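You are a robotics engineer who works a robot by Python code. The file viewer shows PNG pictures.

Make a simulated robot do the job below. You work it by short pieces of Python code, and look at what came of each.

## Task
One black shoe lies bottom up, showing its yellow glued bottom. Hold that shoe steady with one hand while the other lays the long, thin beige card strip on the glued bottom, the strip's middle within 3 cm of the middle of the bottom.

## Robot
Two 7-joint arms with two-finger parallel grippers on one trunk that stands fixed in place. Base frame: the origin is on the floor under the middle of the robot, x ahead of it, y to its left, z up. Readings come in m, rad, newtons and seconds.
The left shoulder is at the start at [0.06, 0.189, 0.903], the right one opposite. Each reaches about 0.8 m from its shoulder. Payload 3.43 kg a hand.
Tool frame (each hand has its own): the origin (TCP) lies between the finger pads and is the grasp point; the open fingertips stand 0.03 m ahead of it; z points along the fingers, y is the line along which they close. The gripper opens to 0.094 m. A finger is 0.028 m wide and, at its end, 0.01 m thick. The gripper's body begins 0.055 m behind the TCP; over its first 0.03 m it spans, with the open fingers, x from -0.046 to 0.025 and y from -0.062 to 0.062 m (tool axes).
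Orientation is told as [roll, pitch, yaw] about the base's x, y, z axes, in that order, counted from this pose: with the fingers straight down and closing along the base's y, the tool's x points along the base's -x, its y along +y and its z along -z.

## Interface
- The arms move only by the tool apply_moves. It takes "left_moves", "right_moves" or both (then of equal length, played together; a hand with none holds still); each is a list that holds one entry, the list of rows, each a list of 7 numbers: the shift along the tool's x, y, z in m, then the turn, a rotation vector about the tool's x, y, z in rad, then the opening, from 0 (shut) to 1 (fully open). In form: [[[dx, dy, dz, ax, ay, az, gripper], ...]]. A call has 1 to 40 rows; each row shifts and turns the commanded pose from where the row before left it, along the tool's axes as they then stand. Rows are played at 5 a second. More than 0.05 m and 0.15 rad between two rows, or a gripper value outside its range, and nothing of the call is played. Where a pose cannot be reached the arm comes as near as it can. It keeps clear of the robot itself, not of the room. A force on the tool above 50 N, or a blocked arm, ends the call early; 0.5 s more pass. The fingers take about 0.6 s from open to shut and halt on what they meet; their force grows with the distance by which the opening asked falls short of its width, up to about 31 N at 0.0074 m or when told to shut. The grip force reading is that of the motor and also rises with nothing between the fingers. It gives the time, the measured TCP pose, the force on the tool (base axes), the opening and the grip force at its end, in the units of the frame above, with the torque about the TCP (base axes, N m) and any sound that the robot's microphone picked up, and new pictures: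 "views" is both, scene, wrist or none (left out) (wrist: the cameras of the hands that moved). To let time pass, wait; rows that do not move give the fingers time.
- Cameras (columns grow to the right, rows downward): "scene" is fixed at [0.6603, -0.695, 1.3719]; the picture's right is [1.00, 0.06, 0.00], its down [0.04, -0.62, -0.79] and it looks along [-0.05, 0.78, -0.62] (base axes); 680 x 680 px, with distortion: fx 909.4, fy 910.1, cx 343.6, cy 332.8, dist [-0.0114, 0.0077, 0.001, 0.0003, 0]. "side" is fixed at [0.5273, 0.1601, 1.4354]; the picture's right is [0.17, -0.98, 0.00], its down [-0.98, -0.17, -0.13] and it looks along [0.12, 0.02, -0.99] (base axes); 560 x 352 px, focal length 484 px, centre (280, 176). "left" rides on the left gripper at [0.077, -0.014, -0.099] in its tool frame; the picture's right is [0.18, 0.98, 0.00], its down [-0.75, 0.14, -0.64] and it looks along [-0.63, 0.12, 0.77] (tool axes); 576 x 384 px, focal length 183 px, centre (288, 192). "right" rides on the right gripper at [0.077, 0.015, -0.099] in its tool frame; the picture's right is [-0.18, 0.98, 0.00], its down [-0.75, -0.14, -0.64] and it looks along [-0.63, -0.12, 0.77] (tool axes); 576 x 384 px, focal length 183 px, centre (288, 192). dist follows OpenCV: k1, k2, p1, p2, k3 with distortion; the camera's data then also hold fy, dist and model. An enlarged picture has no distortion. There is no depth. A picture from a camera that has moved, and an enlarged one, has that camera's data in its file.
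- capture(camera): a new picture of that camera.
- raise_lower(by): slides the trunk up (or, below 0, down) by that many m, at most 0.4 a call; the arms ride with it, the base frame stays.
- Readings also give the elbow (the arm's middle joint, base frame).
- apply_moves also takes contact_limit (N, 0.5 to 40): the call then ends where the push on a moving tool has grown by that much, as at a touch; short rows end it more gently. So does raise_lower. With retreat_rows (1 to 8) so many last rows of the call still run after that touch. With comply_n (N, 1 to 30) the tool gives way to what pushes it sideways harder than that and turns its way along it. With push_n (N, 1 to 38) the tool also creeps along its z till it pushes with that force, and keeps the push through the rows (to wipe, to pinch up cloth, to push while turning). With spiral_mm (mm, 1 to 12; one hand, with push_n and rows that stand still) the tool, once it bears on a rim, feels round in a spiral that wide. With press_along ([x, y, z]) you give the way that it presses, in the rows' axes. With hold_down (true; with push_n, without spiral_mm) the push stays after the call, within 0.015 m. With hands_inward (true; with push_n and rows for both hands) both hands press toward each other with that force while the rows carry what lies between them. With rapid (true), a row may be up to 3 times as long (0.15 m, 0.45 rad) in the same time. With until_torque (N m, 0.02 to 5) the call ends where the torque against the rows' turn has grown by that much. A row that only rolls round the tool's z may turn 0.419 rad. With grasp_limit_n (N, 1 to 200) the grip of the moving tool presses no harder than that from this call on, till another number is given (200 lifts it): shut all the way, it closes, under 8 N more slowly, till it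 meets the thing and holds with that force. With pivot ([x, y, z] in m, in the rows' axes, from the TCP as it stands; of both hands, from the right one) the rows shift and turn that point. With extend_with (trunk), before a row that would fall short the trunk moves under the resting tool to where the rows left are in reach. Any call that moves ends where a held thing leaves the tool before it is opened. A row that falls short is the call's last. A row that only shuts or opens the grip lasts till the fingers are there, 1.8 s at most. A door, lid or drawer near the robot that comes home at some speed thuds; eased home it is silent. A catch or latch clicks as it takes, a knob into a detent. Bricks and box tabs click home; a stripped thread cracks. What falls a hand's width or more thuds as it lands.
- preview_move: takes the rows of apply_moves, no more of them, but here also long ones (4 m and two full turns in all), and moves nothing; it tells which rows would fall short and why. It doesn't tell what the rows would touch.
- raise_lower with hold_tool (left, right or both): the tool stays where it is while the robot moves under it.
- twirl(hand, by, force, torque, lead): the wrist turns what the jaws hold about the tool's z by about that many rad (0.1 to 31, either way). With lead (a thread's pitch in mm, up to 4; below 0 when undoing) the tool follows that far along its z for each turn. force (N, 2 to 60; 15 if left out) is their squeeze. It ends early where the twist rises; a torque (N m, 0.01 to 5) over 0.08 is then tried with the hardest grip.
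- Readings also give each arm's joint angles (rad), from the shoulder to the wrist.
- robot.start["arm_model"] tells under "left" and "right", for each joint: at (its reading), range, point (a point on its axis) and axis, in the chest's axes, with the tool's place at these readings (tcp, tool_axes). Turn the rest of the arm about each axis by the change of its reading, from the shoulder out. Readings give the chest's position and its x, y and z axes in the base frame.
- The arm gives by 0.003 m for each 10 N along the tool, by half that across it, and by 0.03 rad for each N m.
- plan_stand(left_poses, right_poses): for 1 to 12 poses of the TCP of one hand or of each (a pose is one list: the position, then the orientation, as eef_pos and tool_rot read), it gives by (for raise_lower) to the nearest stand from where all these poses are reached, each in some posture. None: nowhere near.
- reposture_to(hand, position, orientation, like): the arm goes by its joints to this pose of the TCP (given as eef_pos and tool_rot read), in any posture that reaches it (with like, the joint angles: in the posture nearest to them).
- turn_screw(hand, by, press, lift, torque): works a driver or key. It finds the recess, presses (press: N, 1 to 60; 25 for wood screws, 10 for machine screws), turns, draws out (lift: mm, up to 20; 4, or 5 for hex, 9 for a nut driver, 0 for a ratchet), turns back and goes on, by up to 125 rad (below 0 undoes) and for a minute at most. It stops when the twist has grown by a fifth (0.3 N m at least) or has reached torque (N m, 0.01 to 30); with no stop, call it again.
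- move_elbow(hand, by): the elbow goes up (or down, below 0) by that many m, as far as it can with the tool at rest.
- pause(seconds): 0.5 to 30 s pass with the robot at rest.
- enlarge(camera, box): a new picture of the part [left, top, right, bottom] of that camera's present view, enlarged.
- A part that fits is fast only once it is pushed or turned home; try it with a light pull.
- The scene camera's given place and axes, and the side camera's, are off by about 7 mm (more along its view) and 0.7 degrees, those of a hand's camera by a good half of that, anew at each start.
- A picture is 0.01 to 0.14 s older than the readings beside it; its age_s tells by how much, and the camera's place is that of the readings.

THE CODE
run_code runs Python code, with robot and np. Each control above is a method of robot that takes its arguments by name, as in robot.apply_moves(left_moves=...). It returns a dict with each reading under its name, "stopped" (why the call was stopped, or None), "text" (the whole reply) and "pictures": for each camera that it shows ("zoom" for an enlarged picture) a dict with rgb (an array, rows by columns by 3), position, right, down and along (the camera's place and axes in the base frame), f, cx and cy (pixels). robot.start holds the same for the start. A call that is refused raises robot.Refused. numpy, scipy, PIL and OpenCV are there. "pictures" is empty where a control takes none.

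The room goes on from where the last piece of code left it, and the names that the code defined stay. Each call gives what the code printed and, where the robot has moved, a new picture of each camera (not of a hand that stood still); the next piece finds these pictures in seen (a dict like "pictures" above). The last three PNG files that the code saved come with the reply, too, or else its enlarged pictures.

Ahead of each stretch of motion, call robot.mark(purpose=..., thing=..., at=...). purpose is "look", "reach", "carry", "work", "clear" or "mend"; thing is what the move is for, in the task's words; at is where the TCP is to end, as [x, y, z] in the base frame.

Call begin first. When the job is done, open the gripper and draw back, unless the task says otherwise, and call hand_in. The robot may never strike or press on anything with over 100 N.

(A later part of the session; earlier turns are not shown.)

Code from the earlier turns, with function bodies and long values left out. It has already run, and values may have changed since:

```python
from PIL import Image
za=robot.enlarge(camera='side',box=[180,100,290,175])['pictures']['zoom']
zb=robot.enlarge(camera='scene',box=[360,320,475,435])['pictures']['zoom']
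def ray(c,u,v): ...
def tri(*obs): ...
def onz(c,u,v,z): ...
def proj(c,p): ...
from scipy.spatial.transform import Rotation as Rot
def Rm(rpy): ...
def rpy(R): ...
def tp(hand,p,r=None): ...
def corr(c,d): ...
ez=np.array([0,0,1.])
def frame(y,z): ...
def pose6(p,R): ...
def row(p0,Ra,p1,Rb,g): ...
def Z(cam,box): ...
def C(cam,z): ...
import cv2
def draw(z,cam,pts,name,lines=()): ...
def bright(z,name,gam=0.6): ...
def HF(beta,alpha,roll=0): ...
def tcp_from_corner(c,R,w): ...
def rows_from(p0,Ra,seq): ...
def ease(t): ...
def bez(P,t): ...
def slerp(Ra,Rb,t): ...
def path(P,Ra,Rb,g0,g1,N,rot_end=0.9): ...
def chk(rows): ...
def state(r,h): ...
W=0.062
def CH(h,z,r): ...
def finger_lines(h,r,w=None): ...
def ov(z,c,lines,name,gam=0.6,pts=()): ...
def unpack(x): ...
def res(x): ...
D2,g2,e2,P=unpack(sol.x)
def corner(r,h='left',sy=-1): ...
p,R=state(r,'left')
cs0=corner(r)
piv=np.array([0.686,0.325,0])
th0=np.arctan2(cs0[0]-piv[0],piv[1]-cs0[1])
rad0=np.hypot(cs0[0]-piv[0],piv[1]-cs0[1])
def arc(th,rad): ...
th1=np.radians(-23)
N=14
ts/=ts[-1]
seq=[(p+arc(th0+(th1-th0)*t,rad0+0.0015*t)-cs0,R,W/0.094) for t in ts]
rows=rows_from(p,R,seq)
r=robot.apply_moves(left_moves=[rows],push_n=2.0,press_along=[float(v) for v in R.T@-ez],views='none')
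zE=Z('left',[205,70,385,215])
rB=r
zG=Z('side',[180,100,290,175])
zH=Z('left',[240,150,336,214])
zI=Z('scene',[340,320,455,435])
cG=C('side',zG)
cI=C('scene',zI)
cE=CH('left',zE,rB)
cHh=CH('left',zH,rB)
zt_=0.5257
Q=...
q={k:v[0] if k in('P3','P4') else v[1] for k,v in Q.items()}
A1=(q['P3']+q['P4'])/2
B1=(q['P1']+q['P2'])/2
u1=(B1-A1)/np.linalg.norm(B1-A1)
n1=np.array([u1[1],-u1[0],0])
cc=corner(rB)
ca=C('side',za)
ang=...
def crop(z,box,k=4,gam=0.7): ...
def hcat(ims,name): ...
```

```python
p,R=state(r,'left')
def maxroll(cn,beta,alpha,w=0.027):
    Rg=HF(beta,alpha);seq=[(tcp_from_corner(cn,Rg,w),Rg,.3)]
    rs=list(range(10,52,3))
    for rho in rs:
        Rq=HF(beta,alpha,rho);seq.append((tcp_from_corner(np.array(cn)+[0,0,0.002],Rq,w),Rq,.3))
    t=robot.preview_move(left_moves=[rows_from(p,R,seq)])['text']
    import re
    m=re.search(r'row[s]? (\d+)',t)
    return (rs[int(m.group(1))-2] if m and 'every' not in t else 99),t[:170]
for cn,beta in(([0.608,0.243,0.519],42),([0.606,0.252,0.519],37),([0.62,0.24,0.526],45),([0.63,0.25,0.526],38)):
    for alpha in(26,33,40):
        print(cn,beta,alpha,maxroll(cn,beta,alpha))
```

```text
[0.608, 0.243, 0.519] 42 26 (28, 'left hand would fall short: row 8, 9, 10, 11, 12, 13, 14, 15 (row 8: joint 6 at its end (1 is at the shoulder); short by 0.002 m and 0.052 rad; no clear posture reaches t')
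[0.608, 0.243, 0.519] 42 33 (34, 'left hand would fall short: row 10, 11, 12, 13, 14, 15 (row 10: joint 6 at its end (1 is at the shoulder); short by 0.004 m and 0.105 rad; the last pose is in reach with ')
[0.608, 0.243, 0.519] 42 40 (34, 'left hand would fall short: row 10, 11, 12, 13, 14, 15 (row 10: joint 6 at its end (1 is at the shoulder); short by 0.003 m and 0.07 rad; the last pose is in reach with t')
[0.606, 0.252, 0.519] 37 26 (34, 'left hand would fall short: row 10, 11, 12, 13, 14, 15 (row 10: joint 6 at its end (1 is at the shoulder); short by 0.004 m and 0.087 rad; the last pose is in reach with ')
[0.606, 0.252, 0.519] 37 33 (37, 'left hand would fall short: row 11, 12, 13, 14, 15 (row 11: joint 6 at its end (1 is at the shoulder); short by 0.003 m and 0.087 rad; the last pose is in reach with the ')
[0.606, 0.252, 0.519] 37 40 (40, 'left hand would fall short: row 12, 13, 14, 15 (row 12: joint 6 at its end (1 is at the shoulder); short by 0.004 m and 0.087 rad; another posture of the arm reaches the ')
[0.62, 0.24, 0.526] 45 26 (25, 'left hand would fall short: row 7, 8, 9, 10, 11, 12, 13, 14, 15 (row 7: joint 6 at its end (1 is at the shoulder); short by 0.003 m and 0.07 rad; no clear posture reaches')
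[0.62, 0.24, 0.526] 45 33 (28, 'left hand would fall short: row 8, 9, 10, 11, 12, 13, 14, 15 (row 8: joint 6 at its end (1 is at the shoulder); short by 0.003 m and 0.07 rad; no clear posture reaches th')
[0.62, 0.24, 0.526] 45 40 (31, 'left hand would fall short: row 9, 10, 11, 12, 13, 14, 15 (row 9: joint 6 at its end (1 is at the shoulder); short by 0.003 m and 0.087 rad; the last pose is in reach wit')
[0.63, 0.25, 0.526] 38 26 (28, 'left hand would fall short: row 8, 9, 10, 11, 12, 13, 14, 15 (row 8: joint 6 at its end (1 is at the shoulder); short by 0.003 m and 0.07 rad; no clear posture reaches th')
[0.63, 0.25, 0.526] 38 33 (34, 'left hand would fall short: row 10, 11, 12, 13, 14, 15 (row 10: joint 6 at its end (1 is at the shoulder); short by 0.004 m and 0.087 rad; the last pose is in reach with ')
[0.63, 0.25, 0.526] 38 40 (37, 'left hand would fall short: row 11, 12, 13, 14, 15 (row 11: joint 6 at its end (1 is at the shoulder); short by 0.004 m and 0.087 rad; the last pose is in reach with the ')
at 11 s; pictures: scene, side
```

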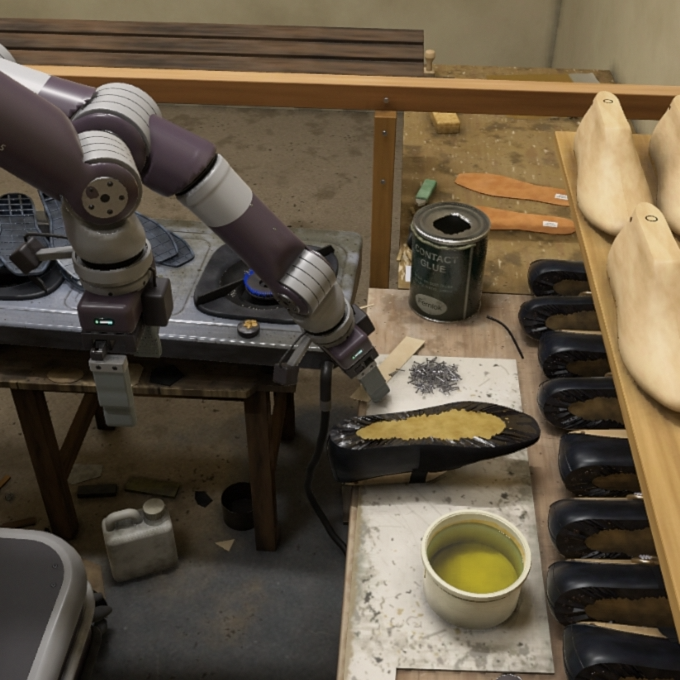

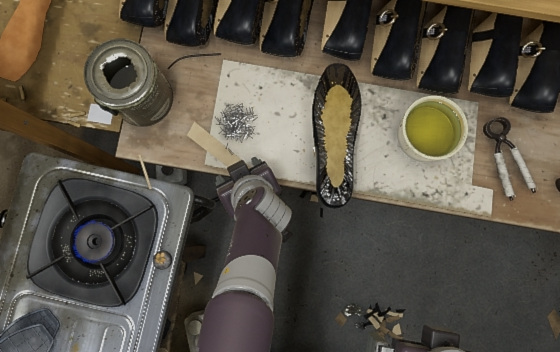

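```python
p,R=state(r,'left');cs0=corner(r);w0=r['left_opening']
Rg=HF(41.5,32,0);cend=np.array([0.608,0.244,cs0[2]-0.002])
N=14
ts=np.cumsum([0.5,0.8]+[1]*(N-4)+[0.8,0.5]);ts/=ts[-1]
seq=[]
for t in ts:
    c=bez([cs0,[0.626,0.232,cs0[2]],cend],t)
    k=np.clip((0.631-c[0])/(0.631-0.620),0,1);k2=ease(np.clip((t-0.35)/0.65,0,1))
    c[2]=cs0[2]-0.0015*k-0.0005*k2
    Rq=slerp(R,Rg,k2);w=w0+(0.040-w0)*k2
    seq.append((tcp_from_corner(c,Rq,w),Rq,w/0.094))
rows=rows_from(p,R,seq);print(chk(rows))
print(robot.preview_move(left_moves=[rows])['text'])
r=robot.apply_moves(left_moves=[rows],contact_limit=8,views='none')
print(r['text']);print(corner(r),corner(r,sy=1))
rC=r
zE=Z('left',[215,95,365,215]);zG=Z('side',[180,100,290,175]);zI=Z('scene',[330,315,445,430])
bright(zE,'a.png',0.8);bright(zG,'b.png',0.8);bright(zI,'c.png',0.8)
```

```text
(14, np.float64(0.0031338598314240066), np.float64(0.022226431060399267))
every row is in reach
t: 14.3
left_eef_pos: [0.5909, 0.2549, 0.5541]
left_tool_rot: [0.001, -0.557, 0.723]
left_wrist_force: [0.5, 0.7, -0.2]
left_ft_torque: [0.06, 0.0, -0.01]
left_opening: 0.0399
left_finger_force: 0.0
left_joint angles: [-0.012, 0.859, 0.99, 0.672, -1.119, 0.407, 1.738]
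left_elbow: [0.3219, 0.1836, 0.9307]
right_eef_pos: [0.4118, -0.0347, 0.7917]
right_tool_rot: [-0.002, 0.002, -0.001]
right_wrist_force: [-0.3, 0.8, -0.3]
right_ft_torque: [0.01, 0.01, -0.01]
right_opening: 0.0938
right_finger_force: 0.0
right_joint angles: [-0.415, 0.255, 0.403, 1.681, 0.0, 0.805, 0.417]
right_elbow: [0.2079, -0.122, 1.159]
left joints allow a turn about the tool's z of: [5.236, -1.571]
trunk travel left (down, up): [-0.475, 0.515]
chest position: [0.0018, 0.0, 0.9024]
chest axes: [[1.0, 0.0, -0.002], [0.0, 1.0, -0.0004], [0.002, 0.0004, 1.0]]
[0.6071 0.2426 0.5212] [0.5807 0.2725 0.5213]
at 14 s; pictures: scene, left, side, a.png, b.png, c.png
```

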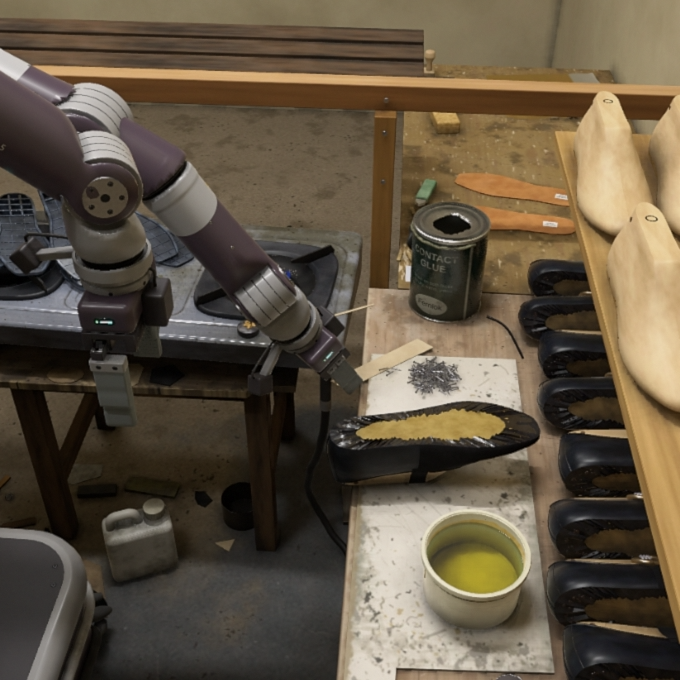

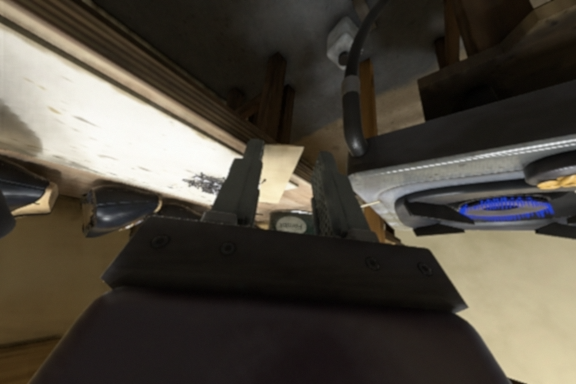

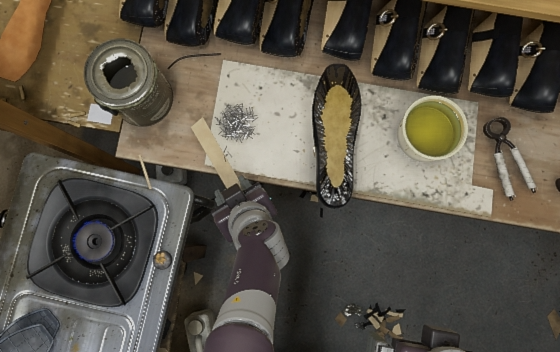

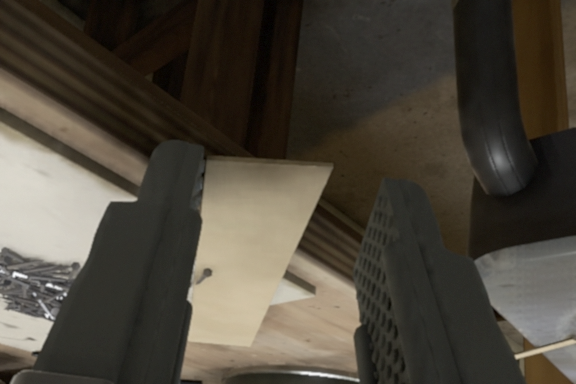

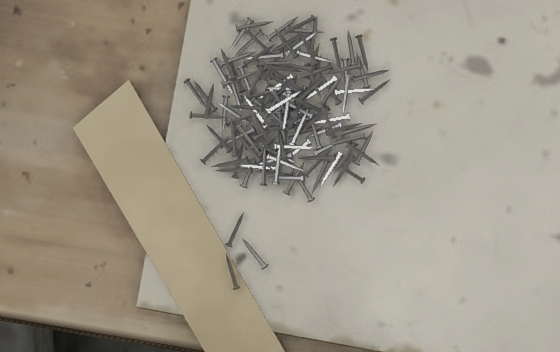

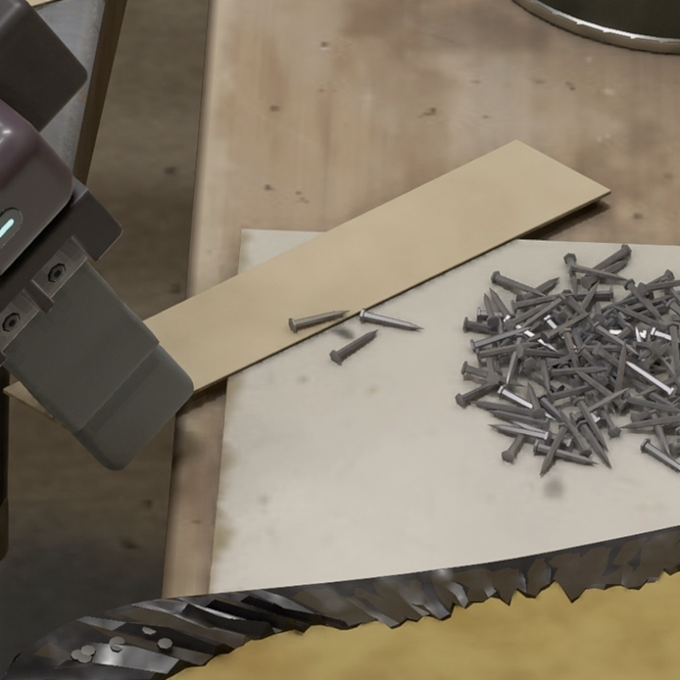

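```python
cG=C('side',zG);cI=C('scene',zI);cE=CH('left',zE,rC)
P1n=tri((cG,73,129),(cI,518,141));P2n=tri((cG,128.5,80),(cI,611,191));P3n=tri((cI,4,389),(cE,333,164))
print(P1n,P2n,P3n)
e1=[onz(cG,128.5,80,zt_),onz(cG,283,351,zt_)];e2_=[onz(cG,73,129,zt_),onz(cG,202,351,zt_)]
for e in(e1,e2_):print(e,np.degrees(np.arctan2(*(e[0]-e[1])[[1,0]])))
B2=(e1[0]+e2_[0])/2
hd=np.mean([np.arctan2(*(e[0]-e[1])[[1,0]]) for e in(e1,e2_)]);u2=np.array([np.cos(hd),np.sin(hd),0]);n2=np.array([u2[1],-u2[0],0]);A2=B2-0.161*u2
print(np.degrees(hd),A2,B2)
for sy in(-1,1):
    cc=corner(rC,sy=sy);print('corner s,n,z',(cc-A2)@u2,(cc-A2)@n2,cc[2])
print('near corners from the hand camera',onz(cE,333,164,zt_),onz(cE,205,156,zt_))
for nm,(h1,t1) in {'A':((229,245),(243.5,211)),'B':((236,289),(227,253)),'C':((265,267),(243,238))}.items():
    H1,T1=onz(cG,*h1,.527),onz(cG,*t1,.526)
    print(nm,H1,T1,round(ang(H1,T1)),'s,n head',round((H1-A2)@u2,4),round((H1-A2)@n2,4),'tip',round((T1-A2)@u2,4),round((T1-A2)@n2,4))
hcat([crop(zG,(180,190,320,330)),crop(zI,(280,265,440,405))],'a.png')
```

```text
(array([0.7051, 0.3653, 0.525 ]), [0.0003, 0.0003]) (array([0.7286, 0.3467, 0.5253]), [0.0, 0.0]) (array([0.5836, 0.2597, 0.5252]), [0.0008, 0.0008])
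[array([0.7285, 0.3466, 0.5257]), array([0.6292, 0.2642, 0.5257])] 39.69720782337757
[array([0.7046, 0.3651, 0.5257]), array([0.6237, 0.2963, 0.5257])] 40.35648258402563
40.0268452037016 [0.5932 0.2523 0.5257] [0.7165 0.3558 0.5257]
corner s,n,z 0.0043480655867078844 0.01630989996319818 0.521216743998593
corner s,n,z 0.0033535256310273094 -0.02357768887310389 0.5212506129026455
near corners from the hand camera [0.5825 0.2577 0.5257] [0.6043 0.2407 0.5257]
A [0.6679 0.2934 0.527 ] [0.6828 0.2903 0.526 ] -12 s,n head 0.0836 0.0166 tip 0.093 0.0285
B [0.6507 0.2873 0.527 ] [0.6647 0.2937 0.526 ] 25 s,n head 0.0665 0.0101 tip 0.0813 0.0142
C [0.6615 0.2774 0.527 ] [0.6718 0.2884 0.526 ] 47 s,n head 0.0684 0.0247 tip 0.0834 0.0229
at 14 s; pictures: a.png
```

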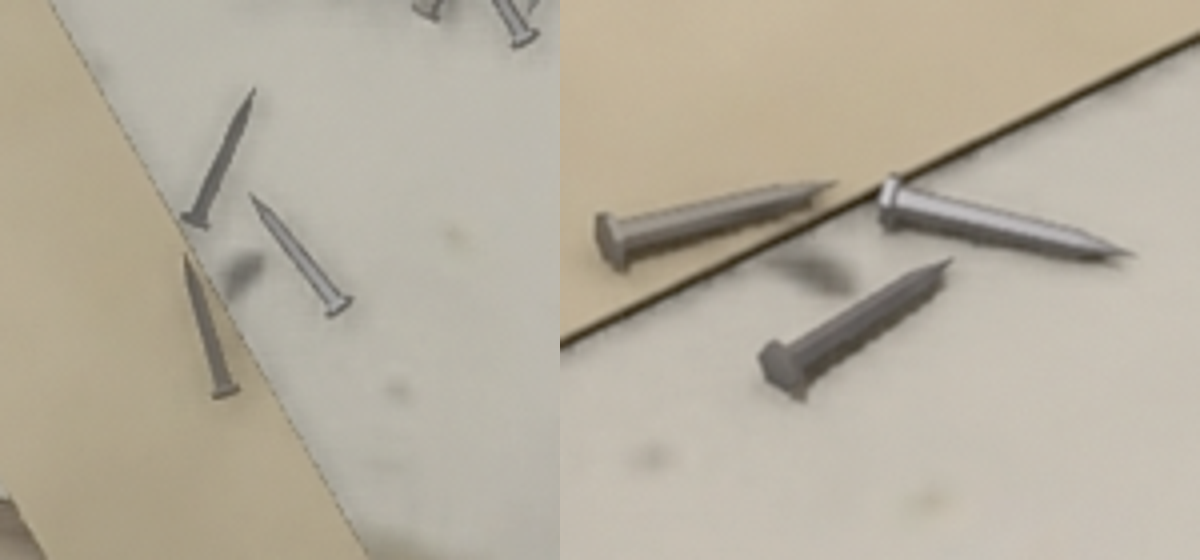

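```python
p,R=state(r,'left')
Rg=HF(40,32,0)
mid=(corner(r)+corner(r,sy=1))/2
mid2=mid+0.0055*n2+0.003*u2;mid2[2]=0.5190
pg=mid2-Rg@np.array([0.014,0,0.03])
robot.mark(purpose='reach',thing='beige card strip',at=[float(v) for v in pg])
seq=[(p+(pg-p)*t,slerp(R,Rg,t),w/0.094) for t,w in((0.4,0.040),(0.8,0.040),(1,0.036))]+[(pg,Rg,0)]*1
r=robot.apply_moves(left_moves=[rows_from(p,R,seq)],grasp_limit_n=8,views='none')
print(r['text']);print(corner(r),corner(r,sy=1))
rD=r
zE=Z('left',[235,115,335,195]);zG=Z('side',[180,100,290,175]);zI=Z('scene',[330,315,445,430])
bright(zE,'a.png',0.7);bright(zG,'b.png',0.8);bright(zI,'c.png',0.8)
```

```text
t: 16.2
left_eef_pos: [0.5975, 0.2541, 0.5515]
left_tool_rot: [0.007, -0.559, 0.693]
left_wrist_force: [0.0, 0.3, 0.3]
left_ft_torque: [0.04, 0.02, -0.02]
left_opening: 0.0267
left_finger_force: 6.7
left_joint angles: [-0.012, 0.892, 0.958, 0.665, -1.114, 0.4, 1.707]
left_elbow: [0.3274, 0.1854, 0.9295]
right_eef_pos: [0.4117, -0.0347, 0.7917]
right_tool_rot: [-0.002, 0.002, -0.001]
right_wrist_force: [-0.3, 0.7, -0.9]
right_ft_torque: [-0.01, -0.02, -0.01]
right_opening: 0.0938
right_finger_force: 0.0
right_joint angles: [-0.415, 0.255, 0.403, 1.681, 0.0, 0.805, 0.417]
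right_elbow: [0.2079, -0.122, 1.159]
left joints allow a turn about the tool's z of: [5.236, -1.745]
trunk travel left (down, up): [-0.475, 0.515]
chest position: [0.0018, 0.0, 0.9024]
chest axes: [[1.0, 0.0, -0.002], [0.0, 1.0, -0.0004], [0.002, 0.0004, 1.0]]
[0.609  0.2466 0.5186] [0.5919 0.2671 0.5187]
at 16 s; pictures: scene, left, side, a.png, b.png, c.png
```

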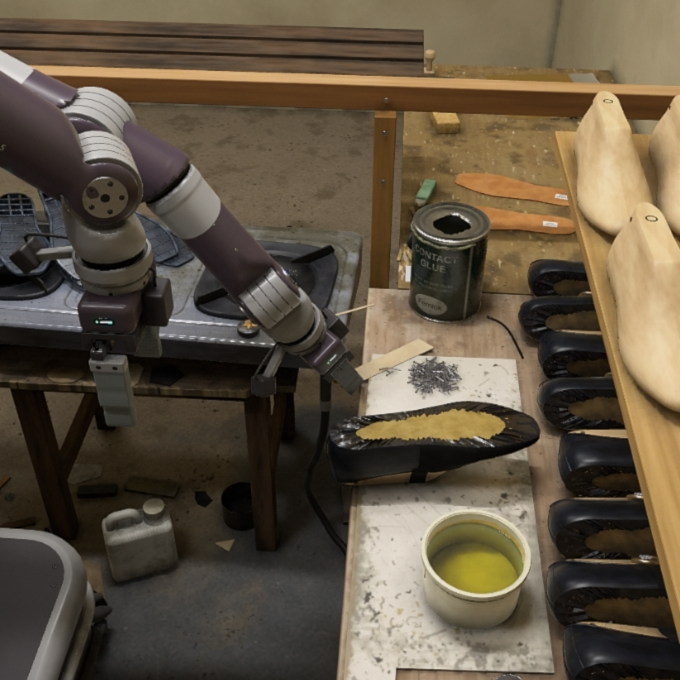

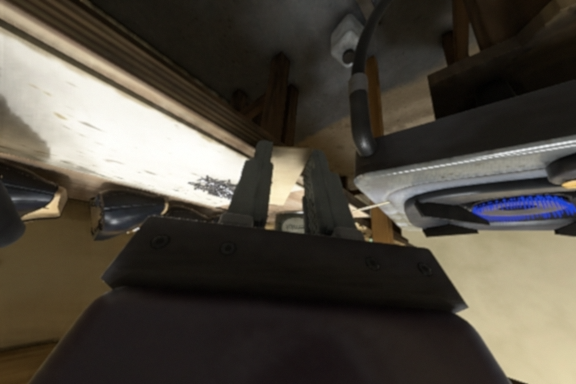

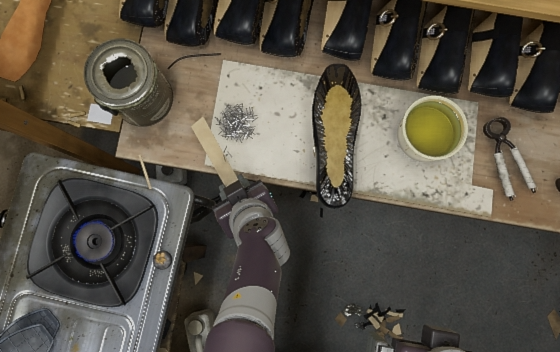

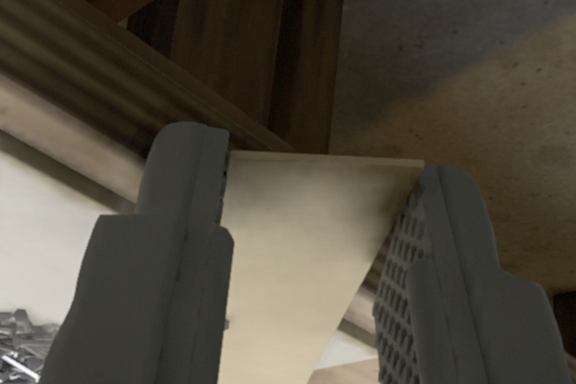

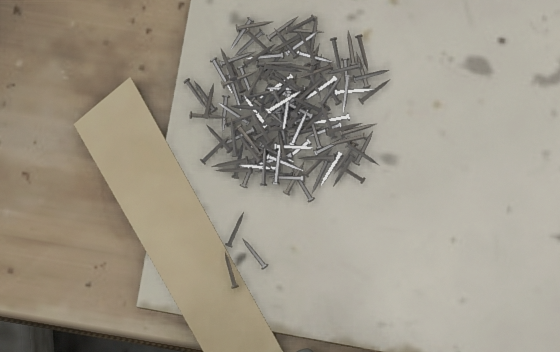

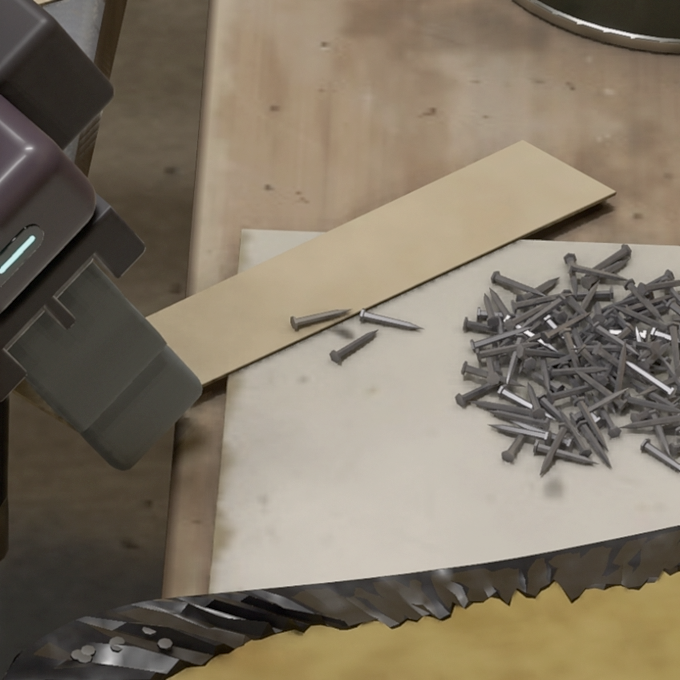

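```python
pD,RD=state(rD,'left')
e0=corner(rD).copy();e0[2]=0.5245
def rolled(rho,lift):
    Q=Rot.from_rotvec(np.radians(rho)*u2).as_matrix()
    return e0+ez*lift+Q@(pD-e0),Q@RD,0
rs=np.arange(26,44,1.5)
print(rs,robot.preview_move(left_moves=[rows_from(pD,RD,[rolled(10,0.003),rolled(20,0.003)]+[rolled(a,0.003) for a in rs])])['text'][:200])
N=9;RHO=34
seq=[rolled(RHO*ease(i/N),0.003*min(1,i/2.5)) for i in range(1,N+1)];seq+=[seq[-1]]*1
rows=rows_from(pD,RD,seq);print(chk(rows))
pv=robot.preview_move(left_moves=[rows])['text'];print(pv)
if 'every' in pv:
    robot.mark(purpose='work',thing='beige card strip: tip the loose tack off it, beside the heap',at=[float(v) for v in seq[-1][0]])
    r=robot.apply_moves(left_moves=[rows],contact_limit=6,views='none')
    print(r['text']);rE=r
    zE=Z('left',[235,115,335,195]);zG=Z('side',[180,100,290,175]);zI=Z('scene',[330,315,445,430])
    bright(zE,'a.png',0.7);bright(zG,'b.png',0.8);bright(zI,'c.png',0.8)
```

```text
[26.  27.5 29.  30.5 32.  33.5 35.  36.5 38.  39.5 41.  42.5] left hand would fall short: row 8, 9, 10, 11, 12, 13, 14 (row 8: joint 6 at its end (1 is at the shoulder); short by 0.003 m and 0.07 rad; another posture of the arm reaches the last pose; with extend
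(10, np.float64(0.0029573420323242006), np.float64(0.09849498686837681))
every row is in reach
t: 18.7
left_eef_pos: [0.6073, 0.2427, 0.5569]
left_tool_rot: [0.601, -0.48, 0.397]
left_wrist_force: [0.0, 0.2, -0.4]
left_ft_torque: [-0.01, -0.01, -0.04]
left_opening: 0.0267
left_finger_force: 6.5
left_joint angles: [-0.159, 1.567, -0.15, 1.012, -0.979, 0.962, 1.398]
left_elbow: [0.3782, 0.1364, 0.8903]
left hand out of reach, approached as far as the arm can: row 8 (row 8: joint 6 at its end (1 is at the shoulder); short by 0.002 m and 0.052 rad)
right_eef_pos: [0.4117, -0.0348, 0.7917]
right_tool_rot: [-0.002, 0.002, -0.001]
right_wrist_force: [-0.4, -0.6, 0.7]
right_ft_torque: [-0.01, 0.02, -0.02]
right_opening: 0.0938
right_finger_force: 0.1
right_joint angles: [-0.417, 0.278, 0.349, 1.714, -0.002, 0.801, 0.417]
right_elbow: [0.2134, -0.1217, 1.1599]
left joints allow a turn about the tool's z of: [4.363, -1.571]
trunk travel left (down, up): [-0.475, 0.515]
chest position: [0.0006, -0.0001, 0.9007]
chest axes: [[1.0, 0.0, -0.0022], [0.0, 1.0, -0.0003], [0.0022, 0.0003, 1.0]]
at 19 s; pictures: scene, left, side, a.png, b.png, c.png
```

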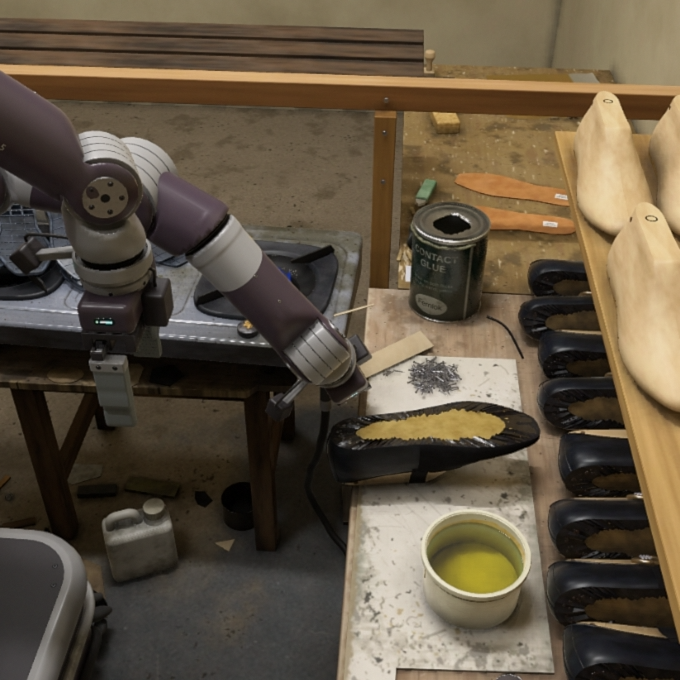

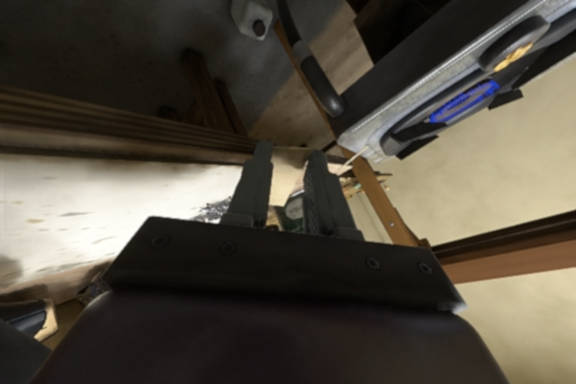

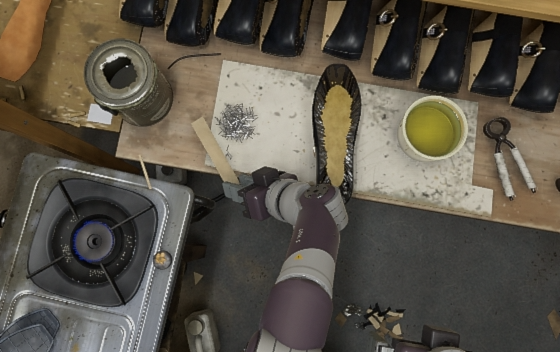

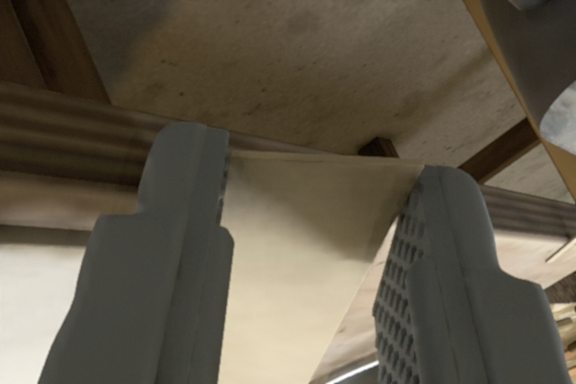

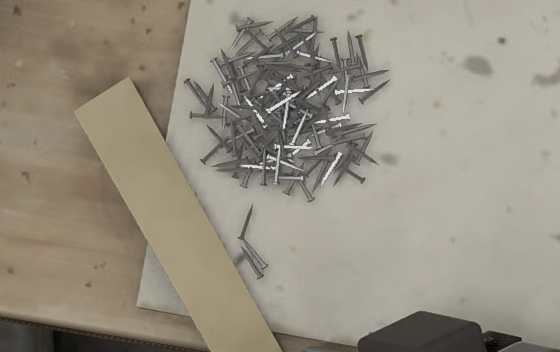

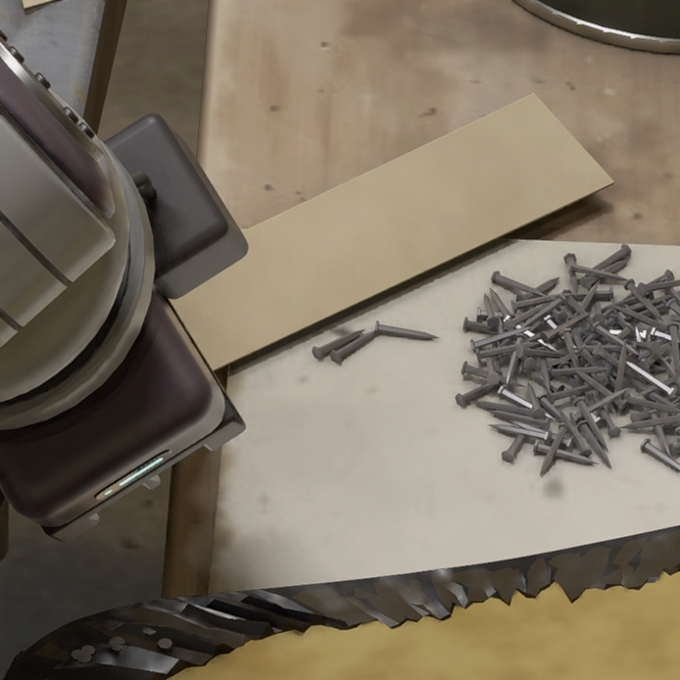

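```python
p,R=state(r,'left');print('measured - commanded',p-seq[-1][0],Rot.from_matrix(R@seq[-1][1].T).as_rotvec())
cmdE=seq[-1]
cG=C('side',zG)
org={'A':([0.6918,0.2866],33),'B':([0.6913,0.2783],71),'C':([0.6933,0.2776],70)}
def tacks(c,d):
    for nm,(h1,t1) in d.items():
        H1,T1=onz(c,*h1,.5263),onz(c,*t1,.525)
        print(nm,H1,'heading',round(ang(H1,T1)),'turned',round(ang(H1,T1)-org[nm][1]),'moved',round(np.linalg.norm((H1+T1)[:2]/2-org[nm][0]),3),'s,n head',round((H1-A2)@u2,4),round((H1-A2)@n2,4),'tip',round((T1-A2)@u2,4),round((T1-A2)@n2,4))
tacks(cG,{'A':((242,238),(253,203)),'B':((259,277),(241,246)),'C':((265,267),(243,238))})
for uv in[(201,160),(216,168),(245,185),(264,183),(287,194),(311,199),(191,114),(186,79),(208,125)]:
    q=onz(cG,*uv,.526);print(uv,round((q-A2)@u2,4),round((q-A2)@n2,4))
hcat([crop(zG,(180,170,320,310)),crop(zI,(290,275,450,415))],'a.png')
```

```text
measured - commanded [-0.0014  0.0019 -0.0003] [-0.0536 -0.0511  0.0045]
A [0.6717 0.2888 0.5263] heading -6 turned -39 moved 0.013 s,n head 0.0836 0.0225 tip 0.0941 0.0335
B [0.6572 0.2791 0.5263] heading 40 turned -31 moved 0.029 s,n head 0.0662 0.0206 tip 0.0812 0.0205
C [0.6616 0.2775 0.5263] heading 47 turned -23 moved 0.027 s,n head 0.0685 0.0247 tip 0.0836 0.0229
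(201, 160) 0.1201 0.024
(216, 168) 0.1141 0.0276
(245, 185) 0.102 0.0343
(264, 183) 0.0989 0.0414
(287, 194) 0.0902 0.0472
(311, 199) 0.0835 0.0546
(191, 114) 0.1388 0.0299
(186, 79) 0.1526 0.0353
(208, 125) 0.1313 0.0336
at 19 s; pictures: a.png
```

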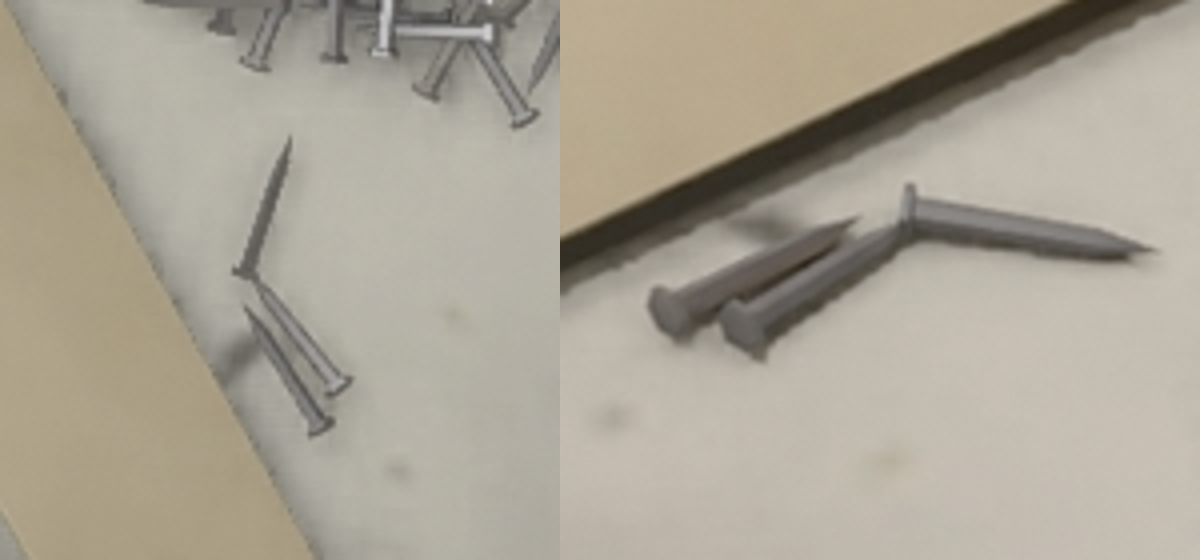

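```python
t0=robot.preview_move(left_moves=[[[0,0,0,0,0,0,0]]])['text'];print('zero row:',t0)
p,R=state(r,'left')
for d_ in(1,2,4):
    Q=Rot.from_rotvec(np.radians(d_)*u2).as_matrix()
    print(d_,robot.preview_move(left_moves=[[row(p,R,e0+Q@(p-e0),Q@R,0)]])['text'][:140])
```

```text
zero row: every row is in reach
1 every row is in reach
2 every row is in reach
4 left hand would fall short: row 1 (row 1: joint 6 at its end (1 is at the shoulder); short by 0.002 m and 0.07 rad; another posture of the a
at 19 s; pictures: scene, side
```

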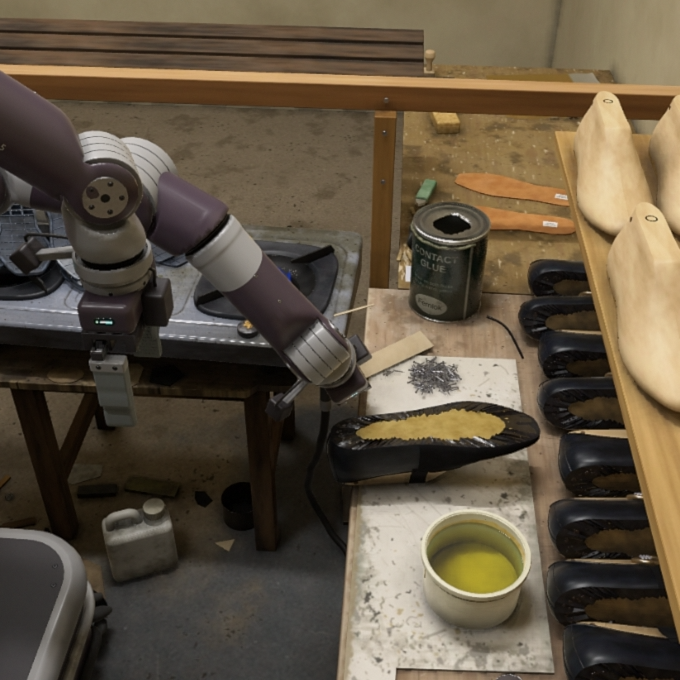

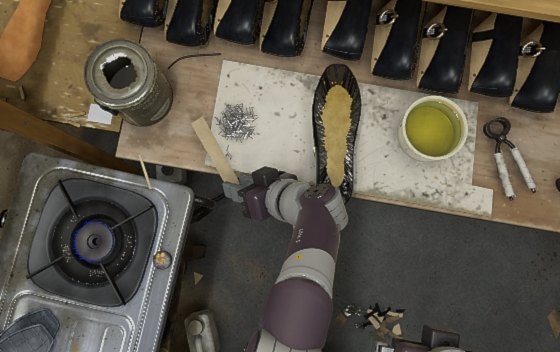

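```python
def strip_pose(dn=0,lift=0.004,pitch=1.4,yaw=0,rho=0):
    Q=Rot.from_rotvec(np.radians(yaw)*ez).as_matrix()@Rot.from_rotvec(-np.radians(pitch)*n2).as_matrix()@Rot.from_rotvec(np.radians(rho)*u2).as_matrix()
    return e0+dn*n2+lift*ez+Q@(pD-e0),Q@RD,0
far_tool=RD.T@(e0+0.154*u2-pD)
pt,Rt,_=strip_pose();print('far corner z',(pt+Rt@far_tool))
p,R=state(r,'left')
N=7
e_now=p+R@(RD.T@(e0-pD));e_end=e0+0.002*n2+0.004*ez
seq=[]
for i in range(1,N+1):
    t=ease(i/N);Rq=slerp(R,Rt,t);e=e_now+(e_end-e_now)*t
    seq.append((e-Rq@(RD.T@(e0-pD)),Rq,0))
rows=rows_from(p,R,seq);print(chk(rows),e_now,e_end)
robot.mark(purpose='mend',thing='stray tacks: nudge them back toward the heap with the card strip',at=[float(v) for v in strip_pose(0.0215,yaw=7.4)[0]])
r=robot.apply_moves(left_moves=[rows],contact_limit=6,views='none')
print(r['text']);rF=r
p,R=state(r,'left');print(p-seq[-1][0],Rot.from_matrix(R@Rt.T).as_rotvec(),corner(r),corner(r,sy=1),p+R@far_tool)
zE=Z('left',[235,115,335,195]);zG=Z('side',[180,100,290,175]);zI=Z('scene',[330,315,445,430])
bright(zE,'a.png',0.7);bright(zG,'b.png',0.8);bright(zI,'c.png',0.8)
```

```text
far corner z [0.7269 0.3456 0.5247]
(7, np.float64(0.002825087708587804), np.float64(0.11071932182705192)) [0.6092 0.2469 0.5269] [0.6103 0.2451 0.5285]
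t: 20.6
left_eef_pos: [0.5984, 0.2536, 0.5559]
left_tool_rot: [0.002, -0.529, 0.695]
left_wrist_force: [1.1, -1.0, 0.1]
left_ft_torque: [-0.01, 0.0, 0.01]
left_opening: 0.0267
left_finger_force: 6.9
left_joint angles: [-0.007, 1.215, 0.089, 1.396, -1.513, 0.335, 2.14]
left_elbow: [0.3714, 0.1865, 0.9633]
right_eef_pos: [0.4117, -0.0347, 0.7917]
right_tool_rot: [-0.002, 0.002, -0.001]
right_wrist_force: [-0.6, -0.2, 0.4]
right_ft_torque: [0.02, -0.03, -0.01]
right_opening: 0.0938
right_finger_force: 0.0
right_joint angles: [-0.417, 0.278, 0.349, 1.714, 0.0, 0.803, 0.417]
right_elbow: [0.2134, -0.1217, 1.1599]
left joints allow a turn about the tool's z of: [5.061, -1.745]
trunk travel left (down, up): [-0.475, 0.515]
chest position: [0.0005, 0.0001, 0.9007]
chest axes: [[1.0, 0.0, -0.0021], [0.0, 1.0, -0.0005], [0.0021, 0.0005, 1.0]]
[-0.0009  0.0006  0.0003] [-0.0068  0.0016 -0.0005] [0.6093 0.2454 0.5229] [0.5921 0.2658 0.523 ] [0.7273 0.3444 0.5242]
at 21 s; pictures: scene, left, side, a.png, b.png, c.png
```

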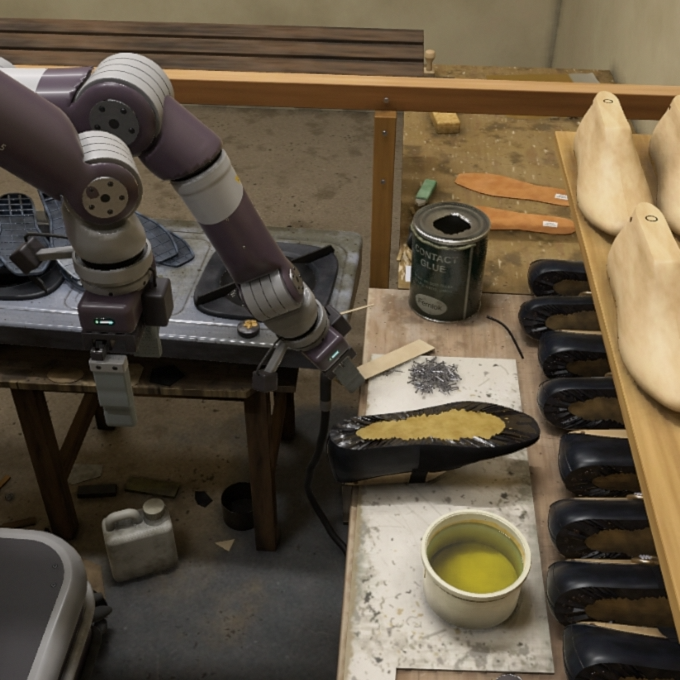

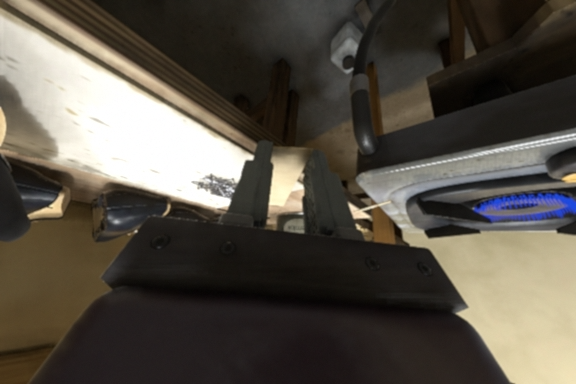

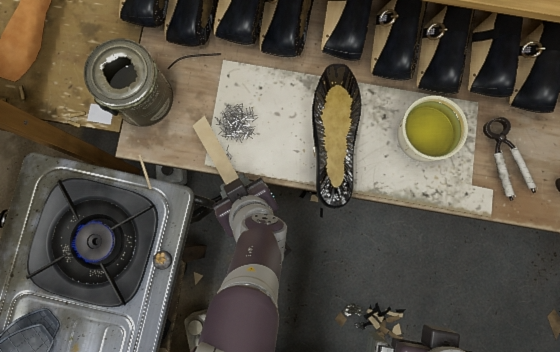

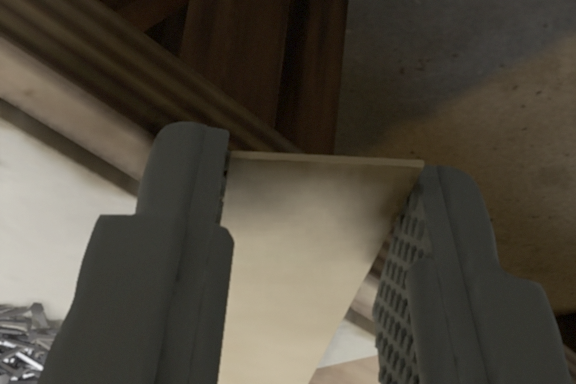

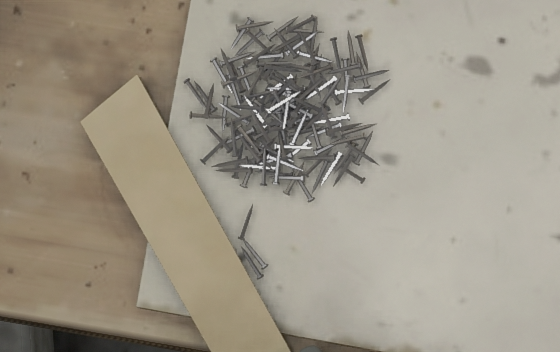

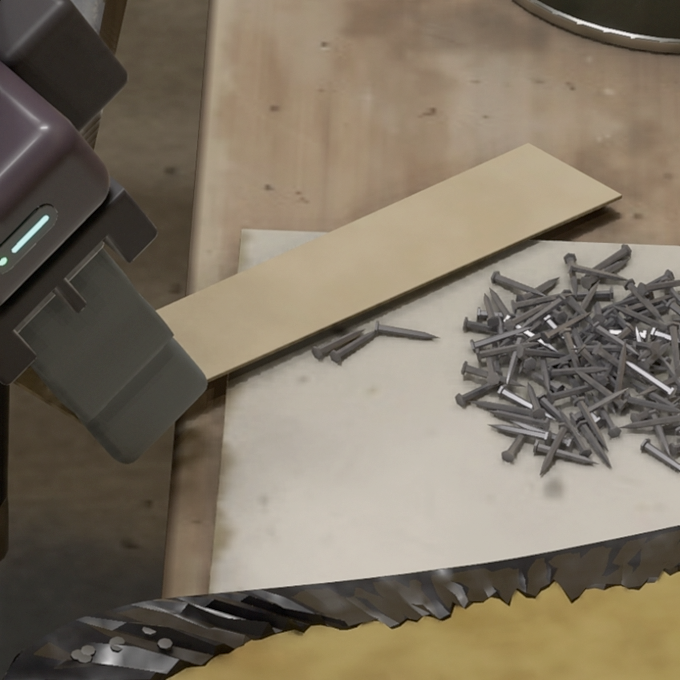

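```python
cG=C('side',zG)
ea,eb=onz(cG,137,75,0.5255),onz(cG,289,351,0.5285)
sa,na,sb,nb=(ea-A2)@u2,(ea-A2)@n2,(eb-A2)@u2,(eb-A2)@n2
edge=lambda s:nb+(na-nb)*(s-sb)/(sa-sb)
print(sa,na,sb,nb,edge(0.083),edge(0.12))
d83=0.0262-edge(0.083);d120=0.0212-edge(0.12);sl=(d83-d120)/0.037;d7=d83+sl*0.076
print(d83,d120,np.degrees(np.arctan(sl)),d7)
p,R=state(r,'left');e_now=p+R@(RD.T@(e0-pD))
N=6;seq=[]
for i in range(1,N+1):
    t=ease(i/N);Q=Rot.from_rotvec(t*np.arctan(sl)*ez).as_matrix()
    seq.append((e_now+t*d7*n2+t*0.001*u2-ez*0.0005*min(1,i/2)+Q@(p-e_now),Q@R,0))
rows=rows_from(p,R,seq);print(chk(rows),seq[-1][0]+seq[-1][1]@np.array([0.014,-0.0234,0.03]))
r=robot.apply_moves(left_moves=[rows],contact_limit=4,views='none')
print(r['text']);rG=r;print(corner(r))
zG=Z('side',[180,100,290,175]);zI=Z('scene',[340,315,455,430])
bright(zG,'b.png',0.8);bright(zI,'c.png',0.8)
```

```text
0.16434575571968427 0.0187762900853697 0.03350931386194034 0.016140161112695 0.017137313203913897 0.017882799481315218
0.009062686796086104 0.003317200518684782 8.82658969475914 0.02086422617669422
(6, np.float64(0.005193348260507349), np.float64(0.037086845826850505)) [0.631  0.2234 0.5224]
t: 22.4
left_eef_pos: [0.6131, 0.2357, 0.5568]
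left_tool_rot: [0.003, -0.529, 0.846]
left_wrist_force: [0.6, 0.1, 0.8]
left_ft_torque: [0.01, 0.01, 0.03]
left_opening: 0.0267
left_finger_force: 7.1
left_joint angles: [-0.065, 1.316, -0.017, 1.309, -1.164, 0.452, 1.962]
left_elbow: [0.3721, 0.1682, 0.9492]
right_eef_pos: [0.4118, -0.0348, 0.7917]
right_tool_rot: [-0.002, 0.002, -0.001]
right_wrist_force: [0.9, -0.5, 1.0]
right_ft_torque: [-0.01, -0.01, -0.05]
right_opening: 0.0938
right_finger_force: 0.0
right_joint angles: [-0.417, 0.278, 0.349, 1.714, -0.002, 0.801, 0.417]
right_elbow: [0.2134, -0.1217, 1.1599]
left joints allow a turn about the tool's z of: [4.887, -1.047]
trunk travel left (down, up): [-0.475, 0.515]
chest position: [0.0006, -0.0, 0.9007]
chest axes: [[1.0, 0.0, -0.0022], [0.0, 1.0, -0.0003], [0.0022, 0.0003, 1.0]]
[0.6251 0.2292 0.5238]
at 23 s; pictures: scene, left, side, b.png, c.png
```

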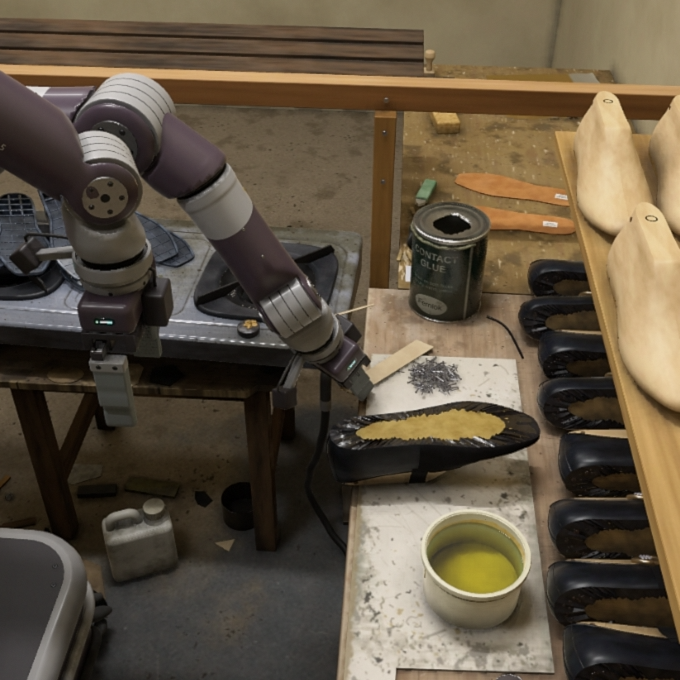

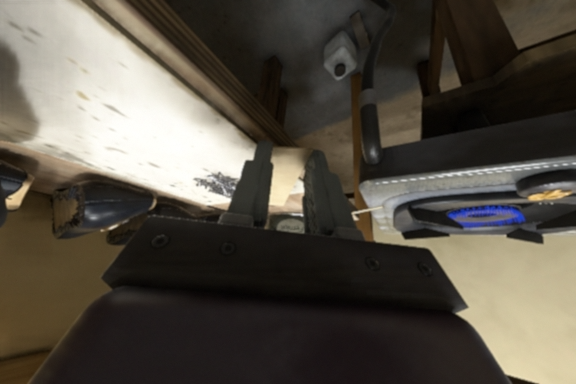

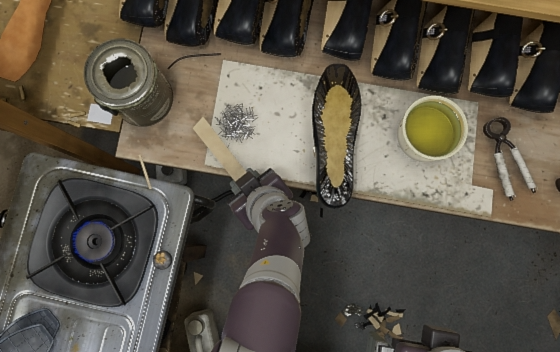

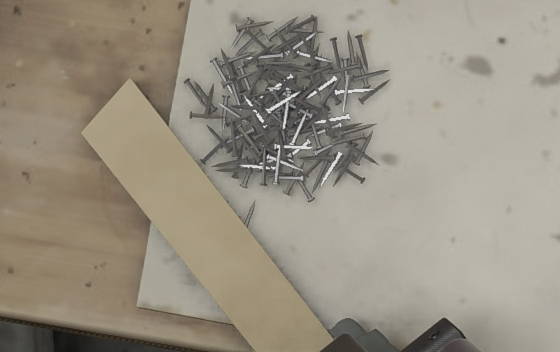

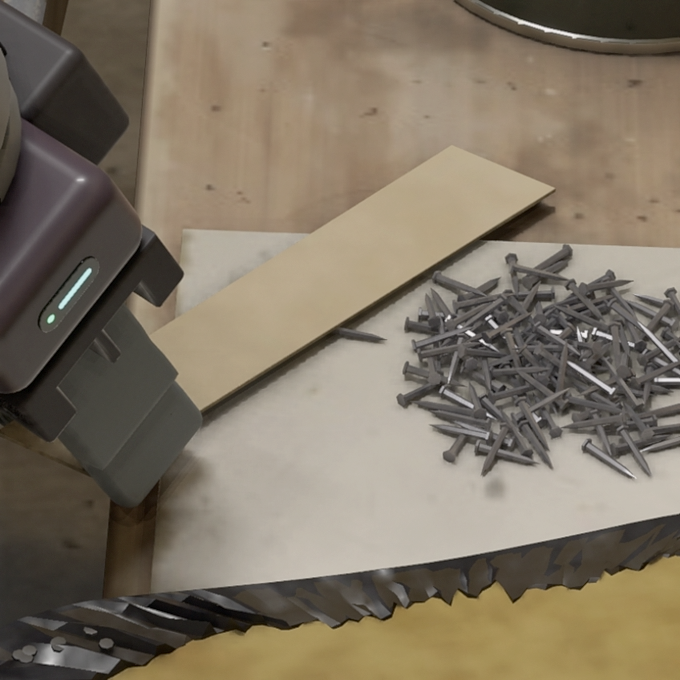

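```python
zS=Z('side',[280,55,400,215]);zS2=Z('side',[305,150,365,215]);zS3=Z('scene',[320,345,550,575])
cS=C('side',zS);cS2=C('side',zS2);cS3=C('scene',zS3)
# glue patch by colour
def glue(z):
    im=z['rgb'].astype(np.float32);hsv=cv2.cvtColor(z['rgb'],cv2.COLOR_RGB2HSV)
    m=((hsv[...,0]>15)&(hsv[...,0]<30)&(hsv[...,1]>100)&(hsv[...,2]>90)).astype(np.uint8)
    m=cv2.morphologyEx(m,cv2.MORPH_OPEN,np.ones((3,3),np.uint8))
    k,lab,st,cen=cv2.connectedComponentsWithStats(m)
    best=min([i for i in range(1,k) if st[i,4]>2000],key=lambda i:np.hypot(*(cen[i]-np.array(m.shape[::-1])/2)))
    return lab==best
m=glue(zS);vv,uu=np.nonzero(m)
G=np.array([onz(cS,a,b,0.6027) for a,b in zip(uu[::5],vv[::5])])
gc=G.mean(0);ev=np.linalg.svd(G[:,:2]-gc[:2],full_matrices=False)[2][0];ev*=np.sign(ev[0])
sg=(G[:,:2]-gc[:2])@ev
print('glue centroid',gc,'axis',np.degrees(np.arctan2(ev[1],ev[0])),'extent',sg.min(),sg.max())
bright(zS,'a.png',0.7);bright(zS2,'b.png',0.6);bright(zS3,'c.png',0.55)
```

```text
glue centroid [0.727  0.0955 0.6027] axis 7.08118504570246 extent -0.09729991334643948 0.08162244904181645
at 23 s; pictures: a.png, b.png, c.png
```

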